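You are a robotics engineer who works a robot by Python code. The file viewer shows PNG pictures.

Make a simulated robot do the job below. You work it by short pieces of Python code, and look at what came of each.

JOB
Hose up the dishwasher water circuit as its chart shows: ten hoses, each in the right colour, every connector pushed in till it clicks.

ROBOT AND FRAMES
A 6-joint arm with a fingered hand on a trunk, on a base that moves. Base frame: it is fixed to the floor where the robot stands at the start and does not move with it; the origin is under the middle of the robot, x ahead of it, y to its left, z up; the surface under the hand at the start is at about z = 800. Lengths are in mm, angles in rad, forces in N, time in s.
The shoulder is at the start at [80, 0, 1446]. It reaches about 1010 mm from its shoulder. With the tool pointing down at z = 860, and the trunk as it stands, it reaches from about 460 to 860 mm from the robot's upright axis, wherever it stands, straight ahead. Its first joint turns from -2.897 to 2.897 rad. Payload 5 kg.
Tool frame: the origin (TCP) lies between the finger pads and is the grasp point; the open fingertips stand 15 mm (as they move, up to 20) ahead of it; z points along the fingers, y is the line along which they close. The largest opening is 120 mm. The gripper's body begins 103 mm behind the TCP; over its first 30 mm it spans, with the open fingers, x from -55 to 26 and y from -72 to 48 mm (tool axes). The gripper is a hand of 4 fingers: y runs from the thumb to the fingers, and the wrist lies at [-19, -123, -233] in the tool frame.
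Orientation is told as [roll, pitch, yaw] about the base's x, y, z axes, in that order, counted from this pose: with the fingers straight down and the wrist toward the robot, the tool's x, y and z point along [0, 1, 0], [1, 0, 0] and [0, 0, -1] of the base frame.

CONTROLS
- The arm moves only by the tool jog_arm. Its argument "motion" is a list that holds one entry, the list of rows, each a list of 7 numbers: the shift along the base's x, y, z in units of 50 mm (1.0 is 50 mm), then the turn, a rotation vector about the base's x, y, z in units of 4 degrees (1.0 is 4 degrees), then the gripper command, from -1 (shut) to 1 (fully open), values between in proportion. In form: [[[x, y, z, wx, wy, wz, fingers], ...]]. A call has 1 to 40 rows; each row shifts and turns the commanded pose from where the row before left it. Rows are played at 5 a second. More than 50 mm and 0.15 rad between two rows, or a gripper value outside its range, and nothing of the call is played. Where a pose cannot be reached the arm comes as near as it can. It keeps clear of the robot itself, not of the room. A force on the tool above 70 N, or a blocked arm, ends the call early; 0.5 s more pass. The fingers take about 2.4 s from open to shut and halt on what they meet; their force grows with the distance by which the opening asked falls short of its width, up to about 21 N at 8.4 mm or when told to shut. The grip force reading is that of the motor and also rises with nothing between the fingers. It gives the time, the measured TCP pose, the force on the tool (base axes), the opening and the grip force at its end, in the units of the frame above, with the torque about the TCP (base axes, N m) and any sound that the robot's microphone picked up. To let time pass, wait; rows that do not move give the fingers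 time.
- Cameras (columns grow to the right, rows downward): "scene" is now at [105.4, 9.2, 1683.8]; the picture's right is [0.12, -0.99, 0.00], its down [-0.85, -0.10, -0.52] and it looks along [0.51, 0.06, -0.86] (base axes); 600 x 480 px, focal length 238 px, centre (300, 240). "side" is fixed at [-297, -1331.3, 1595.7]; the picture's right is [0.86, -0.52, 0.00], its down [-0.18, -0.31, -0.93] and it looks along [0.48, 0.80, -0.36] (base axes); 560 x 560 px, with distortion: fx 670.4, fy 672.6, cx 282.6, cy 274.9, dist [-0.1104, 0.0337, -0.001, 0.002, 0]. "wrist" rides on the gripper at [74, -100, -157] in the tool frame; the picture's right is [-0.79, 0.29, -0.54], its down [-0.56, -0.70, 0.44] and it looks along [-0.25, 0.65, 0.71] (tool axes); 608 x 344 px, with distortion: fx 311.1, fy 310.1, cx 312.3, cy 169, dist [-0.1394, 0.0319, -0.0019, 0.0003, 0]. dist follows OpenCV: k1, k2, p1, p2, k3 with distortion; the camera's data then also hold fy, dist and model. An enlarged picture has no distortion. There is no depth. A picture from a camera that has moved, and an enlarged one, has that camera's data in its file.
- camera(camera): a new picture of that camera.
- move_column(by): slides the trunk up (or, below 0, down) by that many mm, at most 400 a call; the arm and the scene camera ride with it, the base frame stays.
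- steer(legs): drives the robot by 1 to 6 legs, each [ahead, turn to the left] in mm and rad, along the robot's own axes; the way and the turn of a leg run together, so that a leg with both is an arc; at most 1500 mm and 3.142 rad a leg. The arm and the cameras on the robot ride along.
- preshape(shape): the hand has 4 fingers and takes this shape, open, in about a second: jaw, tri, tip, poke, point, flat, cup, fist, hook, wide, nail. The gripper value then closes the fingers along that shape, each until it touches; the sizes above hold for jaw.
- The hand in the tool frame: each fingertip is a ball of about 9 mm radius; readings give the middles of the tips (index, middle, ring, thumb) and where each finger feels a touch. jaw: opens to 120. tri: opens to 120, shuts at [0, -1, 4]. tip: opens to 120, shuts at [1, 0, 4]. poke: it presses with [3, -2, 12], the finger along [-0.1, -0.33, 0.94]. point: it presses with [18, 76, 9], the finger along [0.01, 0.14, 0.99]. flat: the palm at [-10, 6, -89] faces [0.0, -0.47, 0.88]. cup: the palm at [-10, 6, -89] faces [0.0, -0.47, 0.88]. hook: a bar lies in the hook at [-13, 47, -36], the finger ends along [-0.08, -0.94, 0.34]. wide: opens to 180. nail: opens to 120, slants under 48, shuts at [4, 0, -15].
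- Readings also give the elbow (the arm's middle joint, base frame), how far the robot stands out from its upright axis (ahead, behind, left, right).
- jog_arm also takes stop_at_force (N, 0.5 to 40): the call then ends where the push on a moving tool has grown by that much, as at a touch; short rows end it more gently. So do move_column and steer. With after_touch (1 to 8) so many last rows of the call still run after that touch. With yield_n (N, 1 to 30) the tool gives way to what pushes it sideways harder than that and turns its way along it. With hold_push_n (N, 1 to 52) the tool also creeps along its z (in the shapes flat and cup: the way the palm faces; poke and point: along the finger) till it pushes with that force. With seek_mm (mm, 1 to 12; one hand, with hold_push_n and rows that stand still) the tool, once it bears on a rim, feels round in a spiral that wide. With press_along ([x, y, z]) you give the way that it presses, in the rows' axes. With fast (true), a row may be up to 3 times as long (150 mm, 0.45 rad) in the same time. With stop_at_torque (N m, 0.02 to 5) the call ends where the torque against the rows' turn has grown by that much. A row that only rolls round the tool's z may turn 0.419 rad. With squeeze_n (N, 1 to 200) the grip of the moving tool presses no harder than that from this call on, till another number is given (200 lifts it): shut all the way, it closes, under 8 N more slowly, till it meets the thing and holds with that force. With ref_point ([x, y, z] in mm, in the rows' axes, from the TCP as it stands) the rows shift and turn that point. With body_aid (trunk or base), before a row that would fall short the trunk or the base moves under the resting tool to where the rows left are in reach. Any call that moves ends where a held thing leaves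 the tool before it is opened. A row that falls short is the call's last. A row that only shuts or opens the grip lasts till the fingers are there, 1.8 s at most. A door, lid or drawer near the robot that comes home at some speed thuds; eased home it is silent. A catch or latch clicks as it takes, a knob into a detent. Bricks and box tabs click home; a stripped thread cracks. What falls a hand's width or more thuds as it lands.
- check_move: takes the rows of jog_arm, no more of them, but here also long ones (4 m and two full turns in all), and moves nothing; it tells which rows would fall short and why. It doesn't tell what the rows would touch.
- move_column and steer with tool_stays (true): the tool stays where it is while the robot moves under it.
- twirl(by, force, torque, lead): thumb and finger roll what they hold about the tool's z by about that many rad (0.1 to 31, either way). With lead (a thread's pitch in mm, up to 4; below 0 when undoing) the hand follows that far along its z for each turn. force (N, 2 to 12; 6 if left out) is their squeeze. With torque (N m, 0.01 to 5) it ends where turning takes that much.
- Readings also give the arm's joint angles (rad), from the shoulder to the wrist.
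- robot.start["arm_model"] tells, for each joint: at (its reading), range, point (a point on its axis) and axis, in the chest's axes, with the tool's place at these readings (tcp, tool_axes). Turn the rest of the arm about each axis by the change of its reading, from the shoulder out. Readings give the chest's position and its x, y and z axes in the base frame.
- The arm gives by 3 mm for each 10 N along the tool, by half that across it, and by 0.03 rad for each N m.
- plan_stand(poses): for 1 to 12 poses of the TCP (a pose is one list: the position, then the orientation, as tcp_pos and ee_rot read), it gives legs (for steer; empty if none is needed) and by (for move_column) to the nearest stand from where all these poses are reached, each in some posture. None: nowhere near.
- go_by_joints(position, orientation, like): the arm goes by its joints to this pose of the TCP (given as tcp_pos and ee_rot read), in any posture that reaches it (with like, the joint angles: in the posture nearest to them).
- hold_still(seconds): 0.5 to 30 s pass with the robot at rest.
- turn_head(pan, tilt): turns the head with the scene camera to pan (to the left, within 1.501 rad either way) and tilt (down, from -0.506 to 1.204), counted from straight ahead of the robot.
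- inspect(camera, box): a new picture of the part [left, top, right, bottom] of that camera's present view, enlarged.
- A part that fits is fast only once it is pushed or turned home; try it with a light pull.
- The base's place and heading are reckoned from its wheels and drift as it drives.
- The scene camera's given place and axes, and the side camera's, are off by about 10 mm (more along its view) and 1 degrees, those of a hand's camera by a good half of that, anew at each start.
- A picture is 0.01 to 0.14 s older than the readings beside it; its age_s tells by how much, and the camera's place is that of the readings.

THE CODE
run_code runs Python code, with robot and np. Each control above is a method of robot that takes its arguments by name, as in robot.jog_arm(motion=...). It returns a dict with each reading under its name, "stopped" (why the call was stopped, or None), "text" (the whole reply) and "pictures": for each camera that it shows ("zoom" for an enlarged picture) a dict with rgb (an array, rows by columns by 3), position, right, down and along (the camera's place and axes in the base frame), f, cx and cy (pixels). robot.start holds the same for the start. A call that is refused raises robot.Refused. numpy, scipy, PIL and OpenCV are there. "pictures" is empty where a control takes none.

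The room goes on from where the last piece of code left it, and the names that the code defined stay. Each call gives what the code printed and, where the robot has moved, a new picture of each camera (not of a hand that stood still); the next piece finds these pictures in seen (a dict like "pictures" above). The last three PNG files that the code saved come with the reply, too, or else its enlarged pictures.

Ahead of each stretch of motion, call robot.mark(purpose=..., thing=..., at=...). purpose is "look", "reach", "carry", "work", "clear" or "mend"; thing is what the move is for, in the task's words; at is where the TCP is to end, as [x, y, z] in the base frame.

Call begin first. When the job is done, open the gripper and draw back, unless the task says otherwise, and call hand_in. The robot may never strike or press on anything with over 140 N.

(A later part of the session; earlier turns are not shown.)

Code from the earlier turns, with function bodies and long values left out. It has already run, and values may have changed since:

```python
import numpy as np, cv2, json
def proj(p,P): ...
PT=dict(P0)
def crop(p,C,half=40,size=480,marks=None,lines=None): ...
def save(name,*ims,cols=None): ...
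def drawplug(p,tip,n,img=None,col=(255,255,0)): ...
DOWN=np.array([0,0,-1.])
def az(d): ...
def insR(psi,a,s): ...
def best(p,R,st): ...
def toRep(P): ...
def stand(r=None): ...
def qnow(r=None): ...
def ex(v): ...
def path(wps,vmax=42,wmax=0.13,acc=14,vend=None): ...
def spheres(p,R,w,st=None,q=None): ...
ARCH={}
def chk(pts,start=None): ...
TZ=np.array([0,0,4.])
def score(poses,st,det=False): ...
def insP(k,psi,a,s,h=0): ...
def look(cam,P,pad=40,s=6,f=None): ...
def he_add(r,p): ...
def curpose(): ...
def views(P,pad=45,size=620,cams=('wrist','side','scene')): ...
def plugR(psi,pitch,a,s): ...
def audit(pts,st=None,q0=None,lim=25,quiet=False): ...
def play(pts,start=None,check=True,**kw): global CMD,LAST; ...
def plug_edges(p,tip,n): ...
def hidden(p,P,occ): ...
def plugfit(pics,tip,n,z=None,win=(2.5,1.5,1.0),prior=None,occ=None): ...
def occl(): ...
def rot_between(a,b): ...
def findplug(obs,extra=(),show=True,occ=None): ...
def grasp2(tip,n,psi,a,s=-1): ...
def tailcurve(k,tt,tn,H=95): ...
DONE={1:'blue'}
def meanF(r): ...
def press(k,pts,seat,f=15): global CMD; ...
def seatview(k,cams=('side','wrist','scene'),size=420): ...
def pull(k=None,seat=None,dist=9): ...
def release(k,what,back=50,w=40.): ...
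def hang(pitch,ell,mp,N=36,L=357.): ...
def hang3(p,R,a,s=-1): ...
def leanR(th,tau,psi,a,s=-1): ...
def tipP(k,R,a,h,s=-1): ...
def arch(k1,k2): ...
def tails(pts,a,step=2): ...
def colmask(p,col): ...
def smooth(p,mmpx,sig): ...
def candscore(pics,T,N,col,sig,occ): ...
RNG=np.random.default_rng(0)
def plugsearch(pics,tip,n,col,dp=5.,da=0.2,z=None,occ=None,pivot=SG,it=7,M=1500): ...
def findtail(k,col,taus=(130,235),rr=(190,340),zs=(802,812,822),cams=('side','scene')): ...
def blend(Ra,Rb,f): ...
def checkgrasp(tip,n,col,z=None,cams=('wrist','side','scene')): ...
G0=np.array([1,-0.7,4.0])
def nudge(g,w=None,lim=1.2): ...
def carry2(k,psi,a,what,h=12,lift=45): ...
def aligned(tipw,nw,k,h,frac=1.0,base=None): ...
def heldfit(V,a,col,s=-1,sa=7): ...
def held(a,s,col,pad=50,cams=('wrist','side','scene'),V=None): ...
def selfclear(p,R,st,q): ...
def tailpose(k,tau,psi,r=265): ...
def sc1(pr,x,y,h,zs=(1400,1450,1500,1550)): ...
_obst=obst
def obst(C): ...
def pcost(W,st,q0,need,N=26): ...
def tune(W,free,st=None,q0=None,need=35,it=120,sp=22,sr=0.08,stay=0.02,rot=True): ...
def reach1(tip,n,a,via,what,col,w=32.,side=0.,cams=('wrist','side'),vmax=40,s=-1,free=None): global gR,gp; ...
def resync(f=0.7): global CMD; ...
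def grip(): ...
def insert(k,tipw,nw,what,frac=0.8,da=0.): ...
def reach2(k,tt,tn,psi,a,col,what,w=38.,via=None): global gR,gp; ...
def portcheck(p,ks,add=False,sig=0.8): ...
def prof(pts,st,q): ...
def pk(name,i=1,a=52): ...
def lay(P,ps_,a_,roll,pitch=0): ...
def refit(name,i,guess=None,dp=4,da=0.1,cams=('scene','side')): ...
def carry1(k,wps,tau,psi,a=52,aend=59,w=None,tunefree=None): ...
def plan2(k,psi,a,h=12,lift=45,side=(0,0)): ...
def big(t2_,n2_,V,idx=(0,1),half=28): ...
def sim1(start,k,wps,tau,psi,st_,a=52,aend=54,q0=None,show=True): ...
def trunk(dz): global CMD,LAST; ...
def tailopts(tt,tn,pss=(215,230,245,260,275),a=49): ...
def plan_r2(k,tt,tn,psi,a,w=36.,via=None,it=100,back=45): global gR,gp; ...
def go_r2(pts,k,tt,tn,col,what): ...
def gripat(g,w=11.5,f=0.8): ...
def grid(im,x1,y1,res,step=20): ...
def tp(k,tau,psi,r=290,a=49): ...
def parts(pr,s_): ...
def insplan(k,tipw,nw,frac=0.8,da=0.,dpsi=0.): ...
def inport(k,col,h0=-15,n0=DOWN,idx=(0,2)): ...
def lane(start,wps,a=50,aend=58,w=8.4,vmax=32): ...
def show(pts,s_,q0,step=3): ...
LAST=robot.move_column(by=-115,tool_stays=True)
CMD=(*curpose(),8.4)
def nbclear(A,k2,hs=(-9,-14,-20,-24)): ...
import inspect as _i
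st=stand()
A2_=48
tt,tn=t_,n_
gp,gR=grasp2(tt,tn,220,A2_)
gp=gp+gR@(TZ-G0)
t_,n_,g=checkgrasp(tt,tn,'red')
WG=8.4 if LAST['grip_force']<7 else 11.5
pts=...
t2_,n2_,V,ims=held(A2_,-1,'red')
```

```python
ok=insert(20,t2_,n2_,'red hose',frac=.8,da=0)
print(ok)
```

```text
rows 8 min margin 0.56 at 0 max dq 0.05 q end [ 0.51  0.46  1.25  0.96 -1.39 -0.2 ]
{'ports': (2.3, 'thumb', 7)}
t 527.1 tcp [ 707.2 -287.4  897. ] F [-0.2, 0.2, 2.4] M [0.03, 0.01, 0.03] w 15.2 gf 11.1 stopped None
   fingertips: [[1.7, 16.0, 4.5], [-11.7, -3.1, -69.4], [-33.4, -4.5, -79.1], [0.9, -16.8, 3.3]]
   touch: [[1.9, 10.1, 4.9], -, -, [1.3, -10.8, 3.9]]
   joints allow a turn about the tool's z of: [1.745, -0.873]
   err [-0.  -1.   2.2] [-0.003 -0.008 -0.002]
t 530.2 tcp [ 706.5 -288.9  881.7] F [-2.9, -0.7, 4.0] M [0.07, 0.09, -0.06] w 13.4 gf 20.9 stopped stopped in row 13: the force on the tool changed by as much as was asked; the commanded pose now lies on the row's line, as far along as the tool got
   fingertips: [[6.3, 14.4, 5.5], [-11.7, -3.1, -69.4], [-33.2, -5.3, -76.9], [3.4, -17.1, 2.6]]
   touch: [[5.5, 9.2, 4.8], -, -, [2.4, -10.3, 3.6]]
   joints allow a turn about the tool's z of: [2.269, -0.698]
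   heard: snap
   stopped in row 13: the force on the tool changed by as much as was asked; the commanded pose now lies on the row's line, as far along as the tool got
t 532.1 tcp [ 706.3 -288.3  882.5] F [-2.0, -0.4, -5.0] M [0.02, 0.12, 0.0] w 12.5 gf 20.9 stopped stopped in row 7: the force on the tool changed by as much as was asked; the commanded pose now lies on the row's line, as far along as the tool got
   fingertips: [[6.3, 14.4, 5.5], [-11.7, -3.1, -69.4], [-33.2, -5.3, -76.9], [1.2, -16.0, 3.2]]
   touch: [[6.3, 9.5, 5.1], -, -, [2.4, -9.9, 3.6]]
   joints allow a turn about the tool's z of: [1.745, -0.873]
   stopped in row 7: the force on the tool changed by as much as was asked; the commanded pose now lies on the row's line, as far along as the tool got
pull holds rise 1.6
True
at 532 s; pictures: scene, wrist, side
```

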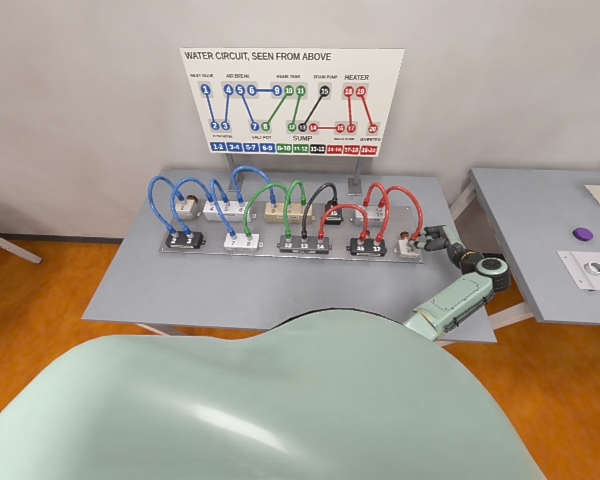

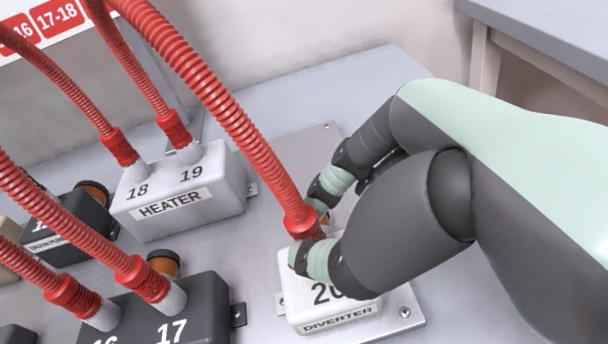

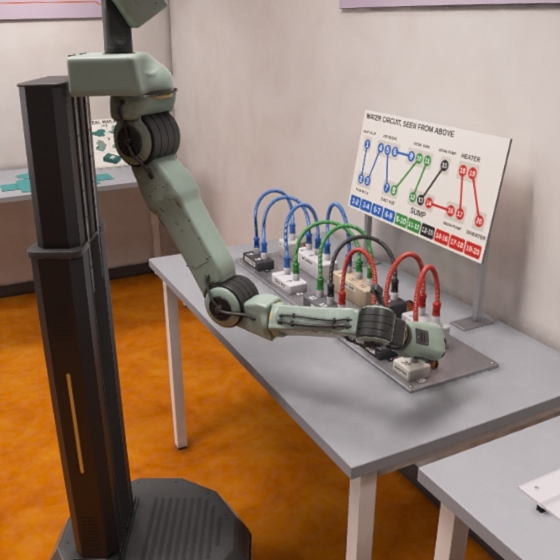

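```python
DONE[20]='red'; ARCH['19-20']=arch(19,20); ARCH.pop('cur',None)
release(20,'red hose'); resync()
w1=(CMD[0]-CMD[1][:,2]*55+[0,0,12],CMD[1],42.)
endp=np.array([575,-370,1040.]); endR=insR(222,40,-1)
W=[CMD,w1,((w1[0]+endp)/2+[0,0,0],blend(CMD[1],endR,.4),70.),(endp,endR,120.)]
pts=path(W,vmax=30,vend=6); show(pts,st,qnow(),2); chk(pts)
m_,wo_,_=audit(pts,quiet=True); pr=prof(pts,st,qnow()); print(min(x[1] for x in pr))
assert m_>0.15 and wo_['column'][0]>45 and min(x[1] for x in pr)>50
robot.mark(purpose='clear',thing='hand away from the finished water circuit',at=toRep(endp).round().tolist())
play(pts+[pts[-1]]*2)
```

```text
t 534.2 tcp [ 705.8 -287.5  883.3] F [-0.6, 0.4, 0.3] M [0.01, 0.01, 0.0] w 40.9 gf 0.1 stopped None
   mean force: [-0.38, -0.23, -0.87]
   fingertips: [[0.2, 29.4, 3.6], [-10.6, -3.9, -56.0], [-32.9, -9.7, -65.4], [0.3, -29.8, 4.3]]
   joints allow a turn about the tool's z of: [1.745, -0.873]
   err [0.3 1.2 0.3] [0.001 0.    0.   ]
rows 11 min margin 0.29 at 10 max dq 0.10 q end [ 0.75  0.49  1.78  0.82 -1.72  0.17]
{'blk20': (34.3, 'thumb', 0), 'ports': (19.3, 'index', 0), '19-20': (13.4, 'thumb', 0)}
[([704.0, -293.0], (0.59, 80, -1.42)), ([687.0, -320.0], (0.5, 80, -1.5)), ([650.0, -339.0], (0.42, 80, -1.59)), ([611.0, -355.0], (0.35, 80, -1.66)), ([585.0, -366.0], (0.31, 80, -1.7)), ([575.0, -370.0], (0.29, 80, -1.72))]
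every row is in reach
fingertips at the last pose, as now bent (base frame): [[584.0, -389.0, 1038.0], [527.0, -396.0, 1076.0], [506.0, -407.0, 1070.0], [545.0, -345.0, 1037.0]]
80
t 537.3 tcp [ 575.  -369.9 1040.9] F [-0.1, 0.4, 0.0] M [-0.01, 0.02, -0.01] w 108.0 gf 0.1 stopped None
   mean force: [0.21, 0.1, 0.15]
   fingertips: [[-0.3, 65.2, 4.3], [-10.6, -3.9, -56.0], [-32.9, -9.7, -65.4], [0.0, -67.1, 3.3]]
   joints allow a turn about the tool's z of: [0.698, -1.396]
   err [ 0.1 -0.3  1.3] [-0.008 -0.009  0.005]
at 537 s; pictures: scene, wrist, side
```

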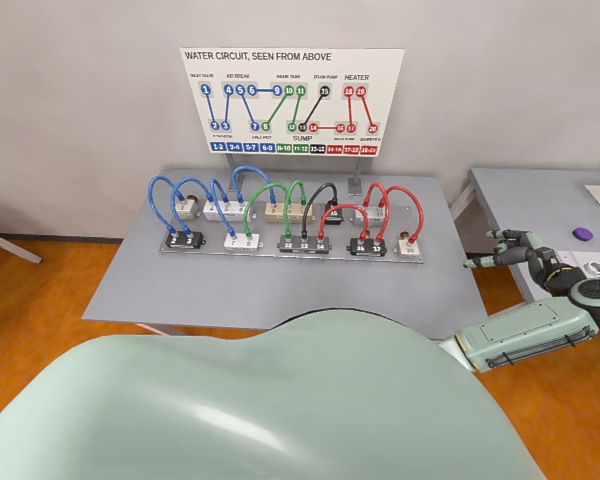

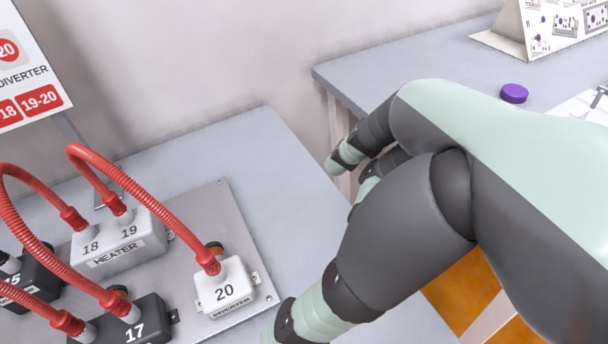

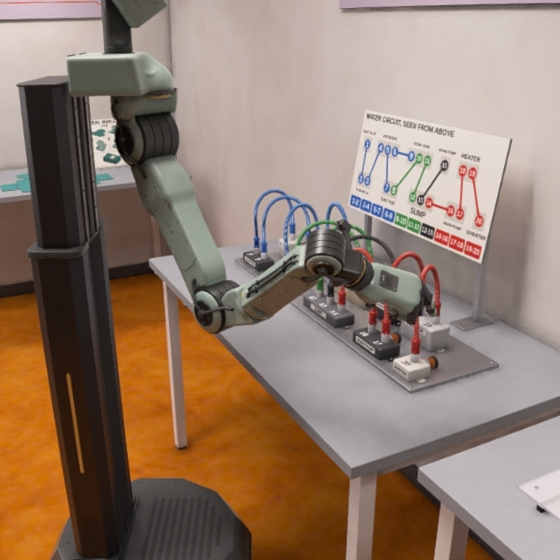

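```python
z=lambda cam,box:robot.inspect(camera=cam,box=box)['pictures']['zoom']['rgb']
ch=z('scene',[175,42,410,165]); L=z('scene',[140,160,260,265]); M=z('scene',[225,160,350,265]); Rr=z('scene',[310,165,435,268])
save('a.png',ch,L,M,Rr,cols=2)
tiles=[]
for k in range(1,21):
    c=PT[k]+[0,0,10]; v=views(c,42,cams=('scene',))[0]; q=crop(v,c,38,280); im=drawplug(q,PT[k]-[0,0,20],DOWN).copy()
    cv2.putText(im,str(k),(4,22),0,.8,(255,0,255),2); tiles.append(im)
save('b.png',*tiles,cols=5)
tiles=[]
for k in (2,3,12,13,14,16,17,19,20):
    c=PT[k]+[0,0,8]; v=views(c,42,cams=('side',))[0]; q=crop(v,c,36,300); im=drawplug(q,PT[k]-[0,0,20],DOWN).copy()
    cv2.putText(im,str(k),(4,22),0,.8,(255,0,255),2); tiles.append(im)
save('c.png',*tiles,cols=5)
```

```text
at 544 s; pictures: a.png, b.png, c.png
```

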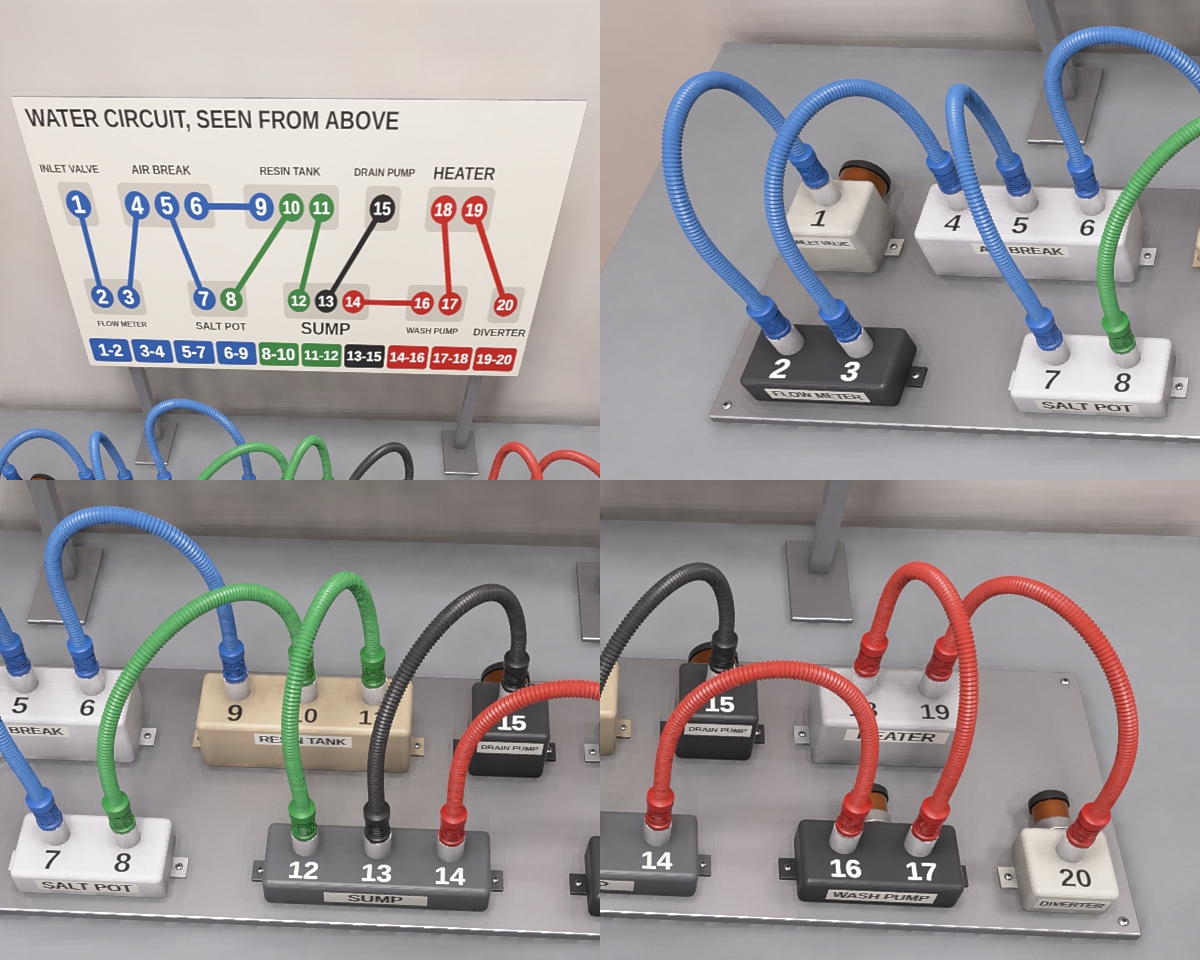

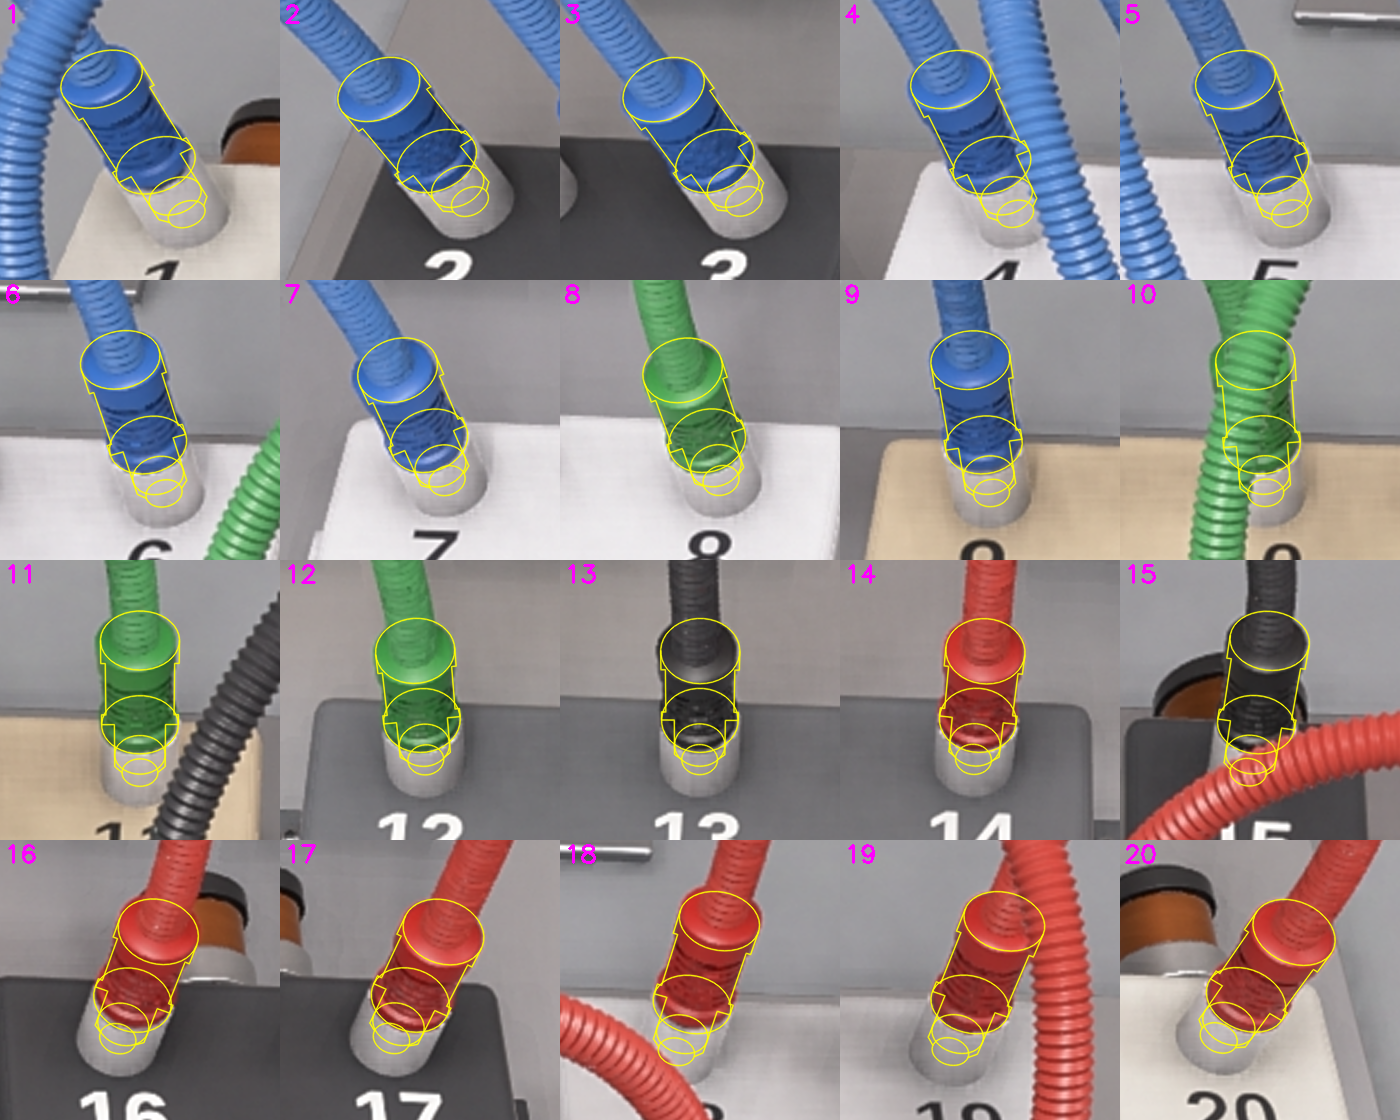

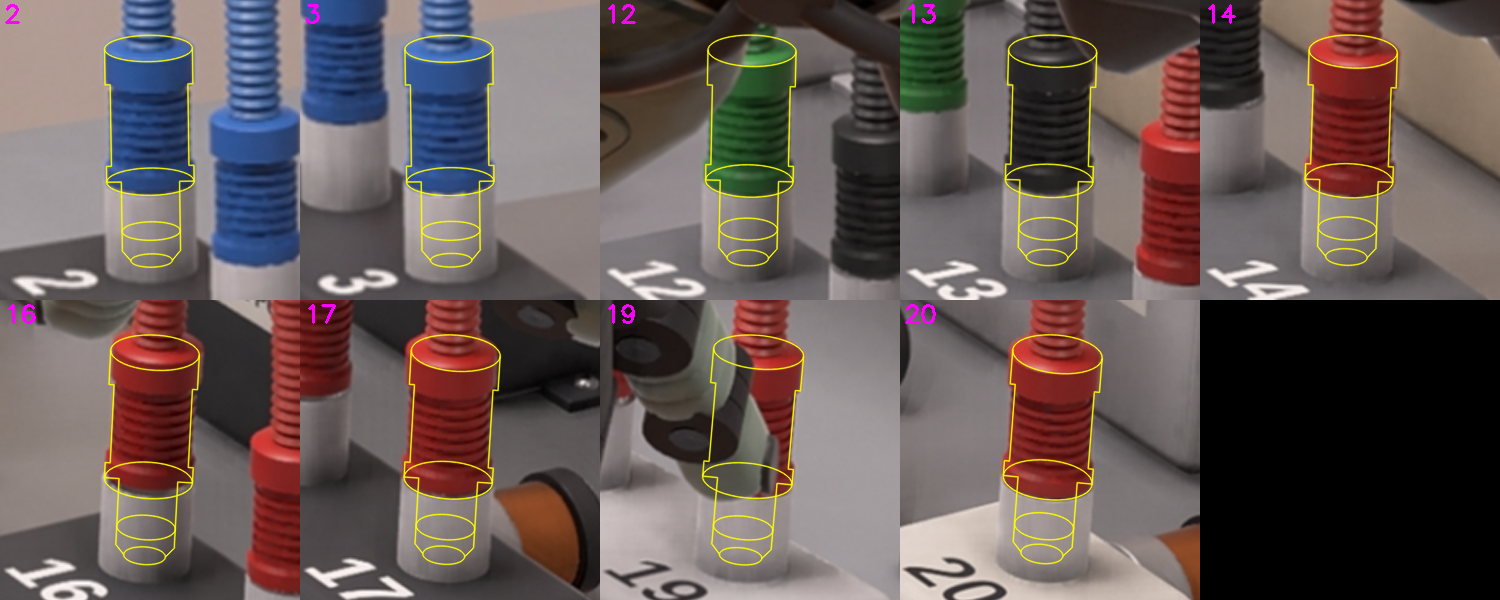

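```python
tiles=[]
def tile(k,cam,half=20):
    c=PT[k]+[0,0,3]; v=views(c,30,cams=(cam,))
    if not v: return np.zeros((300,300,3),np.uint8)
    im=crop(v[0],c,half,300)['rgb'].copy(); cv2.putText(im,'%d %s'%(k,cam),(4,22),0,.7,(255,0,255),2); return im
for k,cam in ((1,'side'),(2,'side'),(14,'side'),(16,'side'),(17,'side'),(20,'side'),(18,'side'),(18,'wrist'),(19,'wrist'),(17,'wrist'),(1,'scene'),(4,'scene'),(15,'scene'),(16,'scene'),(18,'scene')):
    try: tiles.append(tile(k,cam))
    except Exception as e: print(k,cam,e); tiles.append(np.zeros((300,300,3),np.uint8))
save('a.png',*tiles,cols=5)
```

```text
at 548 s; pictures: a.png
```

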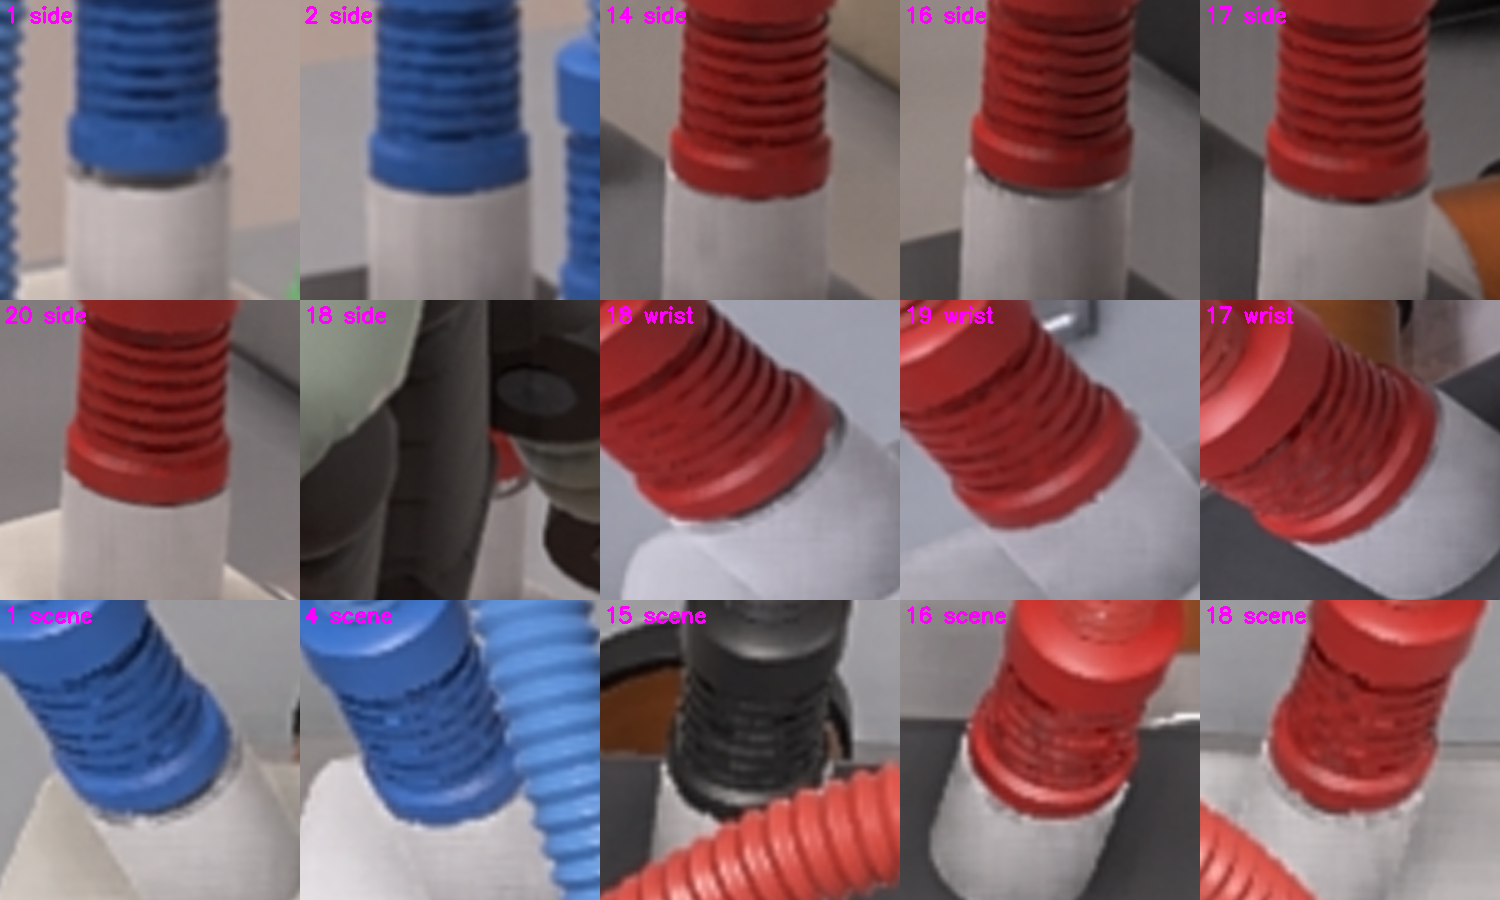

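```python
tiles=[tile(k,'scene',18) for k in range(1,21)]
save('a.png',*tiles,cols=5)
import os,glob
fs=sorted(glob.glob('*.png')); print(len(fs),fs[:5],fs[-12:],os.getcwd())
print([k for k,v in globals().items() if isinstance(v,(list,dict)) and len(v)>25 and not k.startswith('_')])
print({k:PT[k].round(1).tolist() for k in (1,2,3,4,15,16,17,18,19)})
st=stand()
for k in (18,16):
    print('port',k)
    for s_ in (-1,1):
      for a_ in (35,45,55):
        row=[]
        for ps_ in range(90,331,15):
            p_,R_=insP(k,ps_,a_,s_,h=0); m_,q=best(p_,R_,st)
            if q is None: continue
            C,r,nm=spheres(p_,R_,30,st,q); o=obst(C); own=[kk for kk in o if kk.replace('-',' ').split().count(str(k))]
            oo={kk:float((d-r).min()) for kk,d in o.items() if kk not in own+['ports','blk%d'%k]}; kk=min(oo,key=oo.get)
            ow=min(float((o[x]-r).min()) for x in own)
            if oo[kk]>-5: row.append((ps_,round(float(m_),2),kk,round(oo[kk]),round(ow)))
        print(s_,a_,row)
```

```text
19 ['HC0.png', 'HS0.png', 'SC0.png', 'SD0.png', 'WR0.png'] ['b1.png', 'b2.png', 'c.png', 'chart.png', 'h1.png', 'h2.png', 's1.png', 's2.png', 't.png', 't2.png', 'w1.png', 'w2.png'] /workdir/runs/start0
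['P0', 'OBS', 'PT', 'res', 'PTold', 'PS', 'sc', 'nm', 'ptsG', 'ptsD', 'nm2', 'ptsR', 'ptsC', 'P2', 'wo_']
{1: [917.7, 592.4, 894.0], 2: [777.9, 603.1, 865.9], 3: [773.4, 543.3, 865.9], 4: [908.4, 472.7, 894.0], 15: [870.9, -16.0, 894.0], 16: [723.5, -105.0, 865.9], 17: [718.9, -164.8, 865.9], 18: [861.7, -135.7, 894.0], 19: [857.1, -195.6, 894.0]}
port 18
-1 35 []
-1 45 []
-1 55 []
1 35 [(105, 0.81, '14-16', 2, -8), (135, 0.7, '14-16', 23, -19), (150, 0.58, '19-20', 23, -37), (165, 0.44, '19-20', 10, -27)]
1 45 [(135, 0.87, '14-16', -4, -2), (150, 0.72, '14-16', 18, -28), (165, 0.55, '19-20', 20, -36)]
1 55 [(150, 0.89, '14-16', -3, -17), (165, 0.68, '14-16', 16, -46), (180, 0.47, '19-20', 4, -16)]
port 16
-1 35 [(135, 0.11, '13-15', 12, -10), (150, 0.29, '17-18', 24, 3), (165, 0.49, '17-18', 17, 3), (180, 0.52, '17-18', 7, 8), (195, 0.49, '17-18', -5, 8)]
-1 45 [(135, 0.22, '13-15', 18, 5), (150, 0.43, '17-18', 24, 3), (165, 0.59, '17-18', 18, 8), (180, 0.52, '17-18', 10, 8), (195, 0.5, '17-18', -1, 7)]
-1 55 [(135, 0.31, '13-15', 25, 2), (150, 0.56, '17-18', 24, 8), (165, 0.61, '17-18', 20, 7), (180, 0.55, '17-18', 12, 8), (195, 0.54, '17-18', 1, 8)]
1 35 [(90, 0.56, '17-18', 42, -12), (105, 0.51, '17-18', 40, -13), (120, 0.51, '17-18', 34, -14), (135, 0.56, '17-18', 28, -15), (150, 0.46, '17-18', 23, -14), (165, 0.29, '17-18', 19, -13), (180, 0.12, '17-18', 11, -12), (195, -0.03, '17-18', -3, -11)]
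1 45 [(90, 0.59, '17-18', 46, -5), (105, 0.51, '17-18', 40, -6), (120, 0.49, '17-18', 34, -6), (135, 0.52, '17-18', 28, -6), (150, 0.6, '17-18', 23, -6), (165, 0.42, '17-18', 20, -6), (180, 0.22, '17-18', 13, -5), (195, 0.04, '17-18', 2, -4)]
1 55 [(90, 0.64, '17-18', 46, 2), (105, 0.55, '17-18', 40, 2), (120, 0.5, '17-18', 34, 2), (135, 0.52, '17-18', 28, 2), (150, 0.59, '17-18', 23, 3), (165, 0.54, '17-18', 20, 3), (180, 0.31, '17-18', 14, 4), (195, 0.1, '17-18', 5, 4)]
at 552 s; pictures: a.png
```

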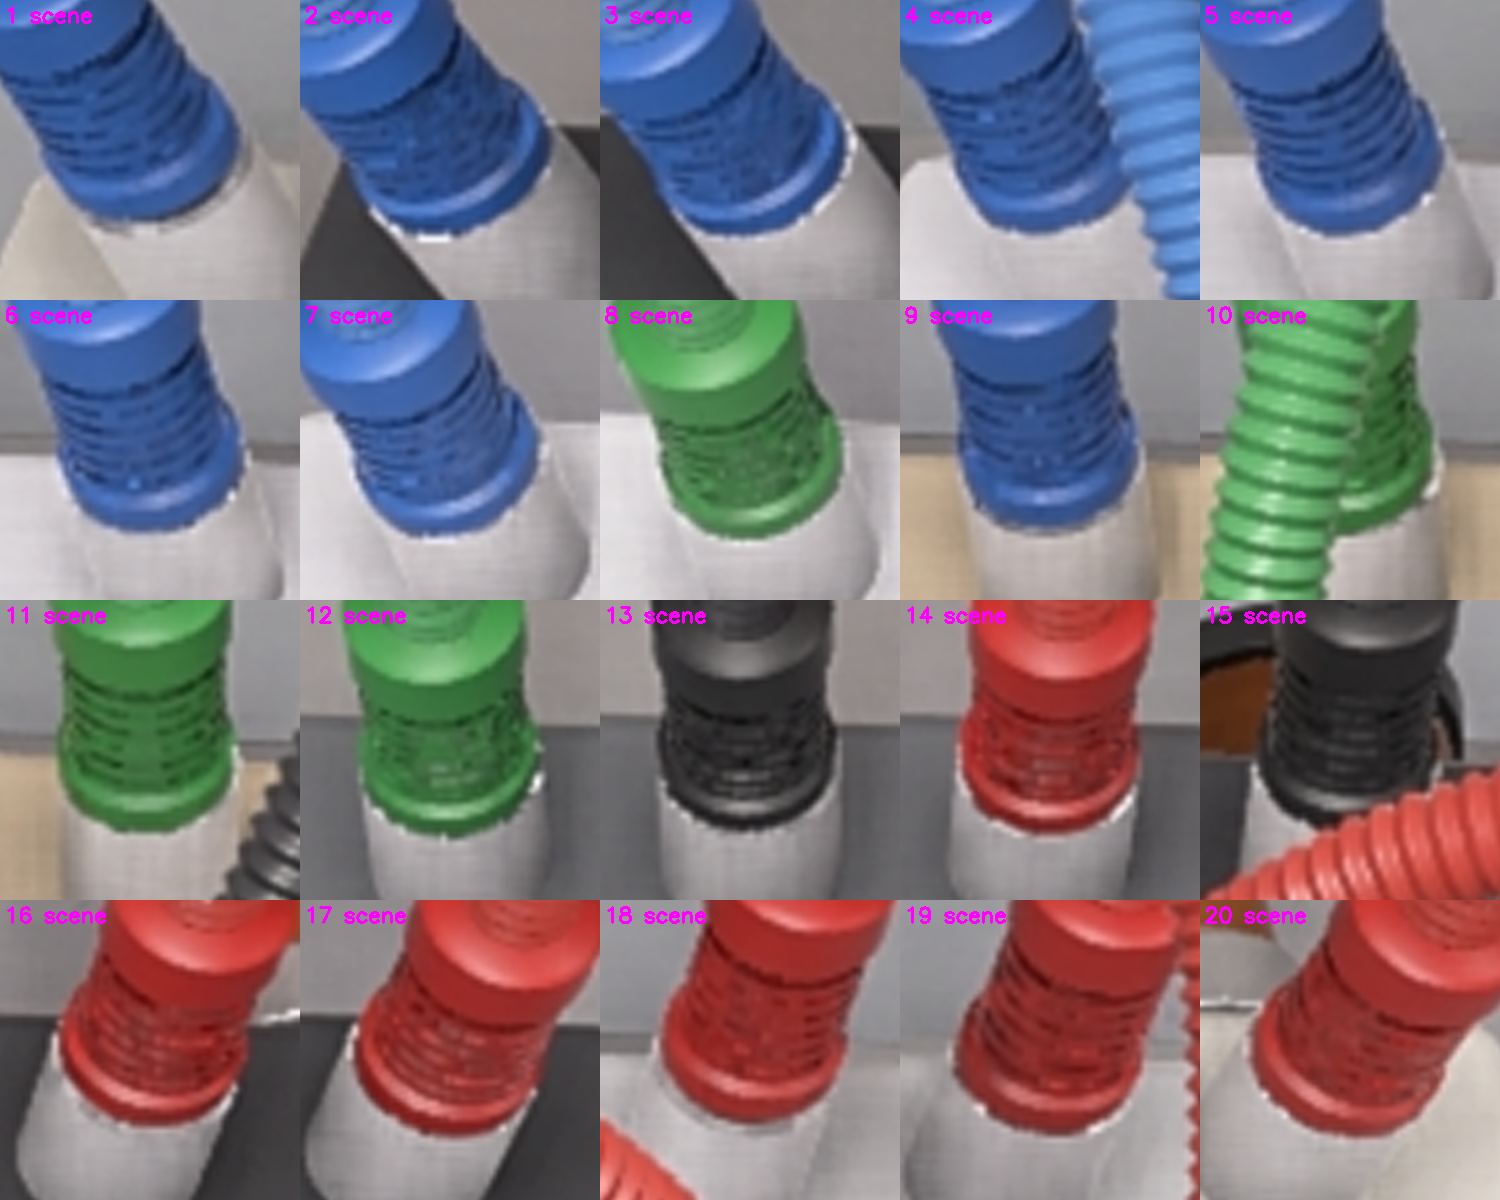

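```python
def drawcurve(q,C,img=None,col=(255,255,0)):
    img=q['rgb'].copy() if img is None else img
    uv=proj(q,C); cv2.polylines(img,[((uv-.5)*16).astype(np.int32)],False,col,1,cv2.LINE_AA,4); return img
G=np.vstack([ARCH[k] for k in ('13-15','14-16','17-18','19-20')])
VV=[look(c,G,25) for c in ('scene','side')]+[robot.camera(camera='wrist')['pictures']['wrist']]
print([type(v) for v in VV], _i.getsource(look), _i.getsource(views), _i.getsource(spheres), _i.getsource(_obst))
ims=[]
for v in VV[:2]:
    im=v['rgb'].copy()
    for k in ('13-15','14-16','17-18','19-20'): im=drawcurve(v,ARCH[k],im)
    ims.append(im)
save('a.png',*ims)
```

```text
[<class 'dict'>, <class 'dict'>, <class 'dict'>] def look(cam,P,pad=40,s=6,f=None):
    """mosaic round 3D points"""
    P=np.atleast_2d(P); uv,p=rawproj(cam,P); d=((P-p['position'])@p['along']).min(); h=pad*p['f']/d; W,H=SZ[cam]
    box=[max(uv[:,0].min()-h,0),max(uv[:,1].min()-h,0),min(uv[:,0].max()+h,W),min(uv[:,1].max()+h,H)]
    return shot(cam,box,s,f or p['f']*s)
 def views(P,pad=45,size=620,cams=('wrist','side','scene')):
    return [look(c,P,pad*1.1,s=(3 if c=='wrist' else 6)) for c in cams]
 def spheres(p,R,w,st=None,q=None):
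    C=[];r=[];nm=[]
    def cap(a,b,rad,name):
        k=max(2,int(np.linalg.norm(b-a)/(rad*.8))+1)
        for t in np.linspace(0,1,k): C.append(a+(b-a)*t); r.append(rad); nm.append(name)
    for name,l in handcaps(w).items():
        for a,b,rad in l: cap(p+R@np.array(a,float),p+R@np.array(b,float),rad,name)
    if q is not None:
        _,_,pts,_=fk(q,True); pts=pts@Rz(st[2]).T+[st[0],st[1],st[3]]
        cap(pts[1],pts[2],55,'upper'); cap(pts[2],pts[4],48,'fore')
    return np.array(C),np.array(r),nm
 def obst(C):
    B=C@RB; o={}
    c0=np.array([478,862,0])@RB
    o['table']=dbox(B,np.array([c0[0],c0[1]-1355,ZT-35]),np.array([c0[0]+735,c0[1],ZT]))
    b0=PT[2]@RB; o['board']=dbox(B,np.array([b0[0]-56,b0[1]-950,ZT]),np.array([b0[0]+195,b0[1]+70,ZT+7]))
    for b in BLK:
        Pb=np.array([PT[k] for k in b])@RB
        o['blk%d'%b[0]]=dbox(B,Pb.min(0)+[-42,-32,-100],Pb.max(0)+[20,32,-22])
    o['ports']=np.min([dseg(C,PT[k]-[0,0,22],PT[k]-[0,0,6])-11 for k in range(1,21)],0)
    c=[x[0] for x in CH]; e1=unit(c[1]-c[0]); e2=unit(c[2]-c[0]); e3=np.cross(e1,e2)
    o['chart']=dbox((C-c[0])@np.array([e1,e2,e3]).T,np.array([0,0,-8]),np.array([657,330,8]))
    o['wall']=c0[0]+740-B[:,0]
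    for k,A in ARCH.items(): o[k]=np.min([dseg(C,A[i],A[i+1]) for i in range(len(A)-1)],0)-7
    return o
at 554 s; pictures: a.png
```

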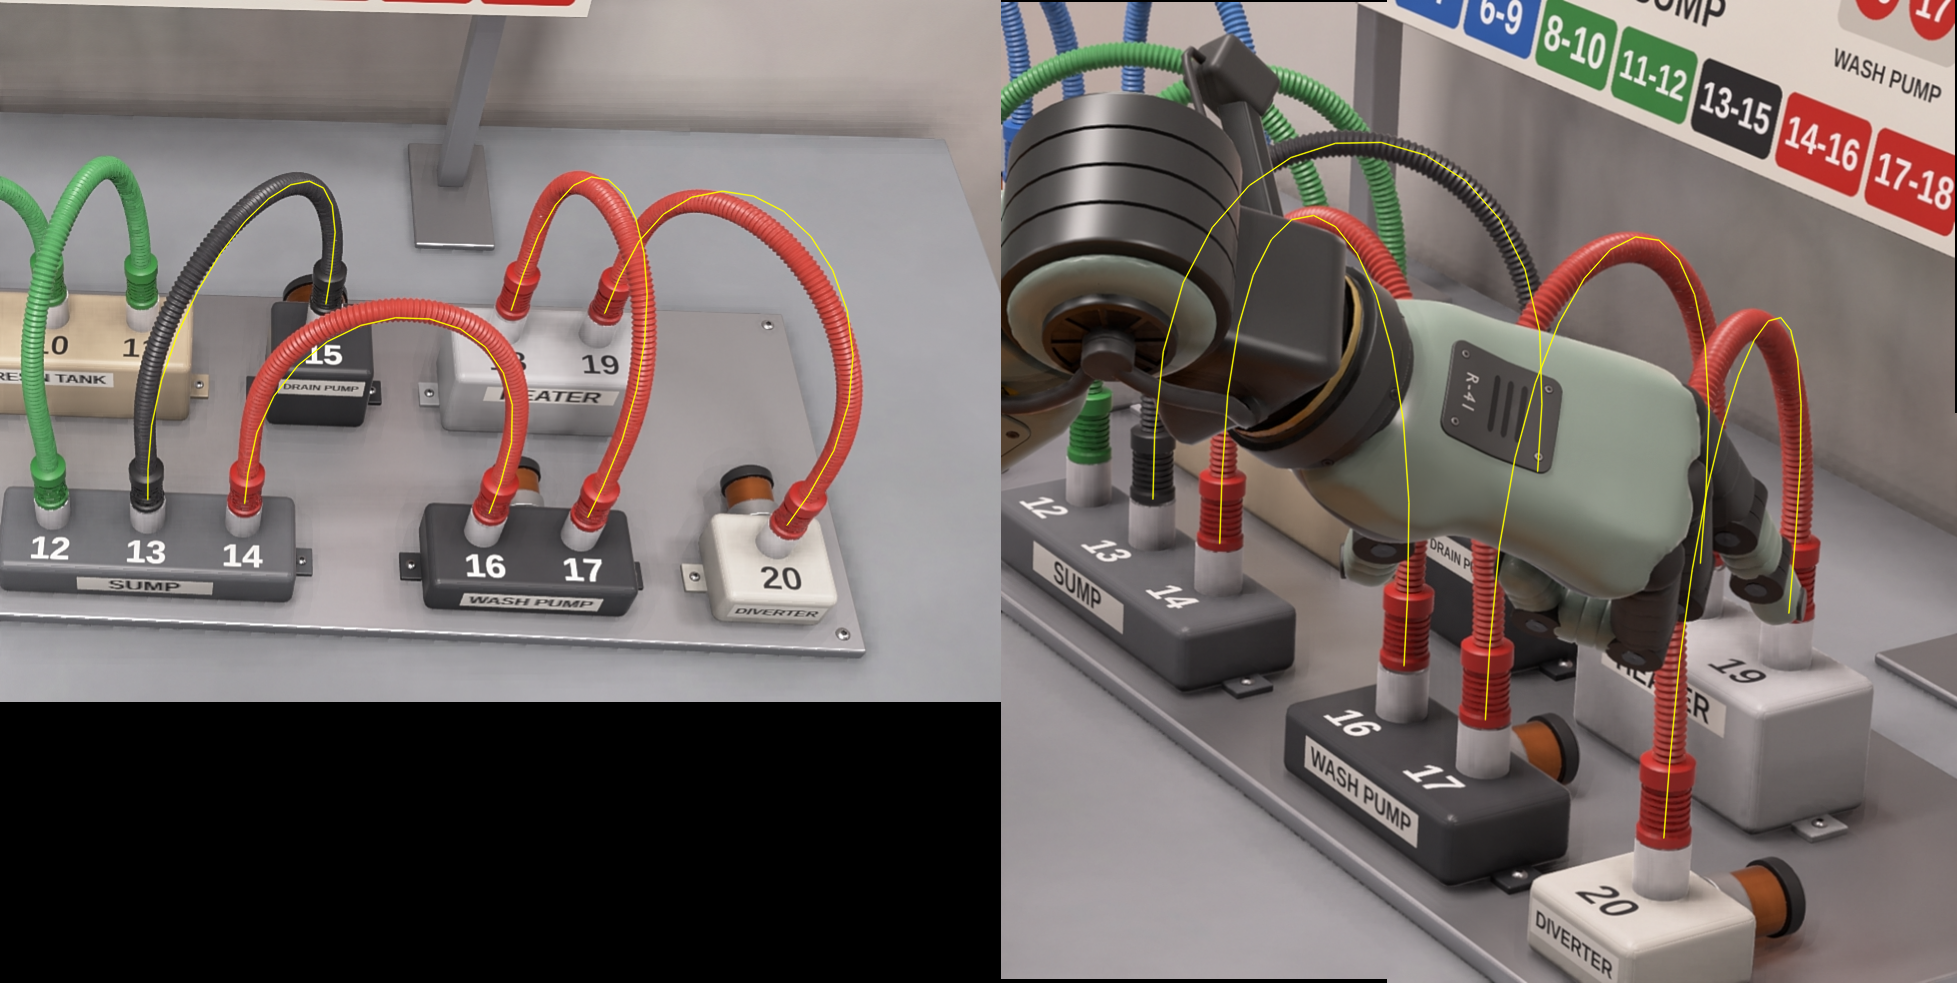

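```python
def poseK(k,psi,a,s,roll=0.,h=0.):
    R_=insR(psi,a,s); ax=az(psi); R_=ex(ax*np.radians(roll))@R_
    return PT[k]+[0,0,17+h]-R_@G0,R_
def clearK(k,p_,R_,w=26,q=None,backs=(0,20,45)):
    worst=(1e9,None,None)
    for b in backs:
        C,r,nm=spheres(p_-R_[:,2]*b,R_,w,st,q if b==0 else None); o=obst(C)
        for kk,d in o.items():
            d=d-r
            if str(k) in kk.split('-') or kk=='ports':
                near=np.linalg.norm(C-(PT[k]+[0,0,17]),axis=1)<42; d=np.where(near,99,d)
            j=d.argmin()
            if d[j]<worst[0]: worst=(float(d[j]),kk,nm[j])
    return worst
res_=[]
for s_ in (-1,1):
    for a_ in (15,25,35,45,55,65,75,85):
        for ps_ in range(0,360,10):
            p_,R_=poseK(18,ps_,a_,s_,0,3); w_=clearK(18,p_,R_,backs=(0,30))
            if w_[0]>-8:
                m_,q=best(p_,R_,st); res_.append((round(w_[0]),s_,a_,ps_,w_[1],w_[2],None if q is None else round(float(m_),2)))
for r_ in sorted(res_,key=lambda x:-x[0])[:45]: print(r_)
```

```text
(14, -1, 25, 100, '17-18', 'thumb', None)
(13, -1, 25, 0, '17-18', 'thumb', None)
(10, -1, 15, 10, '17-18', 'thumb', None)
(10, -1, 55, 340, '19-20', 'thumb', None)
(10, -1, 65, 340, '19-20', 'thumb', None)
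(10, 1, 65, 40, 'chart', 'wrist', None)
(9, -1, 25, 110, '13-15', 'palm', None)
(8, -1, 15, 0, '19-20', 'thumb', None)
(8, -1, 45, 340, '19-20', 'thumb', None)
(7, -1, 35, 350, 'chart', 'palm', None)
(6, -1, 25, 350, '19-20', 'thumb', None)
(6, 1, 55, 40, '13-15', 'palm', None)
(6, 1, 85, 40, 'chart', 'wrist', None)
(5, -1, 85, 330, '19-20', 'thumb', None)
(4, -1, 65, 330, '19-20', 'thumb', None)
(4, -1, 75, 330, '19-20', 'thumb', None)
(3, -1, 35, 340, '19-20', 'thumb', None)
(3, -1, 55, 330, '19-20', 'thumb', None)
(2, 1, 85, 120, '14-16', 'palm', 0.99)
(1, -1, 15, 350, '19-20', 'thumb', None)
(1, -1, 75, 340, 'wall', 'wrist', None)
(0, 1, 45, 30, '17-18', 'curl', None)
(0, 1, 45, 40, '17-18', 'curl', 0.38)
(-1, -1, 15, 20, 'chart', 'wrist', None)
(-1, -1, 25, 120, '13-15', 'palm', 0.1)
(-1, -1, 25, 340, '19-20', 'thumb', None)
(-2, -1, 45, 330, '19-20', 'thumb', None)
(-3, -1, 15, 100, '17-18', 'palm', None)
(-3, -1, 15, 340, '19-20', 'thumb', None)
(-3, -1, 45, 280, '19-20', 'thumb', None)
(-3, 1, 55, 30, 'chart', 'wrist', None)
(-3, 1, 75, 120, '14-16', 'palm', 0.9)
(-4, -1, 15, 330, '19-20', 'thumb', None)
(-4, -1, 25, 130, '13-15', 'palm', 0.13)
(-4, -1, 75, 320, '19-20', 'thumb', None)
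(-4, -1, 85, 320, '19-20', 'thumb', None)
(-4, -1, 85, 340, 'wall', 'wrist', None)
(-5, -1, 15, 90, 'chart', 'wrist', None)
(-5, -1, 15, 320, '19-20', 'thumb', None)
(-5, -1, 25, 140, '13-15', 'palm', 0.19)
(-5, -1, 55, 280, '19-20', 'cam', None)
(-5, -1, 65, 280, '19-20', 'curl', None)
(-5, -1, 65, 320, '19-20', 'thumb', None)
(-5, -1, 75, 280, '19-20', 'curl', None)
(-5, -1, 85, 280, 'ports', 'curl', None)
at 554 s; pictures: none, as the robot has not moved
```

```python
import time
def clear2(k,p_,R_,h,w=26,backs=(0,25)):
    m_,q=best(p_,R_,st)
    if q is None: return -60.,None,None,-9
    worst=(1e9,None,None); c=PT[k]+[0,0,17+h]
    for b in backs:
        C,r,nm=spheres(p_-R_[:,2]*b,R_,w,st,q if b==0 else None); o=obst(C); near=np.linalg.norm(C-c,axis=1)<36
        for kk,d in o.items():
            d=d-r
            if str(k) in kk.split('-') or kk=='ports': d=np.where(near,99,d)
            j=d.argmin()
            if d[j]<worst[0]: worst=(float(d[j]),kk,nm[j])
    return (*worst,float(m_))
def optK(k,x0,s_,hr,it=140):
    x=np.array(x0,float)
    def f(x):
        if abs(x[2])>25 or not hr[0]<=x[3]<=hr[1] or not 10<x[1]<95: return -99,None
        c=clear2(k,*poseK(k,x[0],x[1],s_,x[2],x[3]),x[3]); return c[0]-200*max(0,.12-c[3])*(c[3]>-5)-abs(x[2])*.1,c
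    v,c=f(x)
    for i in range(it):
        y=x+RNG.normal(size=4)*[6,6,5,2]*RNG.choice([.3,1,2]); vy,cy=f(y)
        if vy>v: x,v,c=y,vy,cy
    return x.round(1),c
t0=time.time()
for x0,s_ in (((120,85,0,5),1),((135,45,0,5),1),((125,25,0,5),-1),((140,25,0,5),-1),((40,45,0,5),1),((105,35,0,5),1),((270,50,0,5),-1),((240,55,0,5),-1),((150,85,0,5),-1)):
    print(s_,optK(18,x0,s_,(0,12)),round(time.time()-t0))
```

```text
1 (array([122.1,  84.9,   1.9,   5.7]), (9.44405619341078, '14-16', 'palm', 0.9636980663963066)) 3
1 (array([149.3,  45.3,  22.2,  12. ]), (6.093817982777772, '17-18', 'thumb', 0.5997122991827806)) 4
-1 (array([128.9,  25.8,  -9. ,   4.9]), (8.29815159090182, '17-18', 'thumb', 0.12740670739195403)) 6
-1 (array([140.7,  29.2,  -9.7,   1.3]), (8.227026926043948, '17-18', 'palm', 0.23866987700744136)) 9
1 (array([44.1, 54.4,  5.4,  7.8]), (10.663621285046126, '13-15', 'palm', 0.12281809547286113)) 11
1 (array([138.2,  41.5,  16.4,   5.6]), (7.362705588304273, '17-18', 'palm', 0.6372872470851854)) 13
-1 (array([271.9,  46.9,  -7.9,   4.1]), (-4.523276487337219, '19-20', 'curl', 0.11977101614657412)) 15
-1 (array([237.9,  54.2,   5.1,   6.8]), (-7.443747356653775, '19-20', 'curl', 0.914173823518333)) 18
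-1 (array([129.4,  62.9,   4.8,   6.1]), (-23.10386504186725, '13-15', 'fore', 0.19765582018857586)) 21
at 554 s; pictures: none, as the robot has not moved
```

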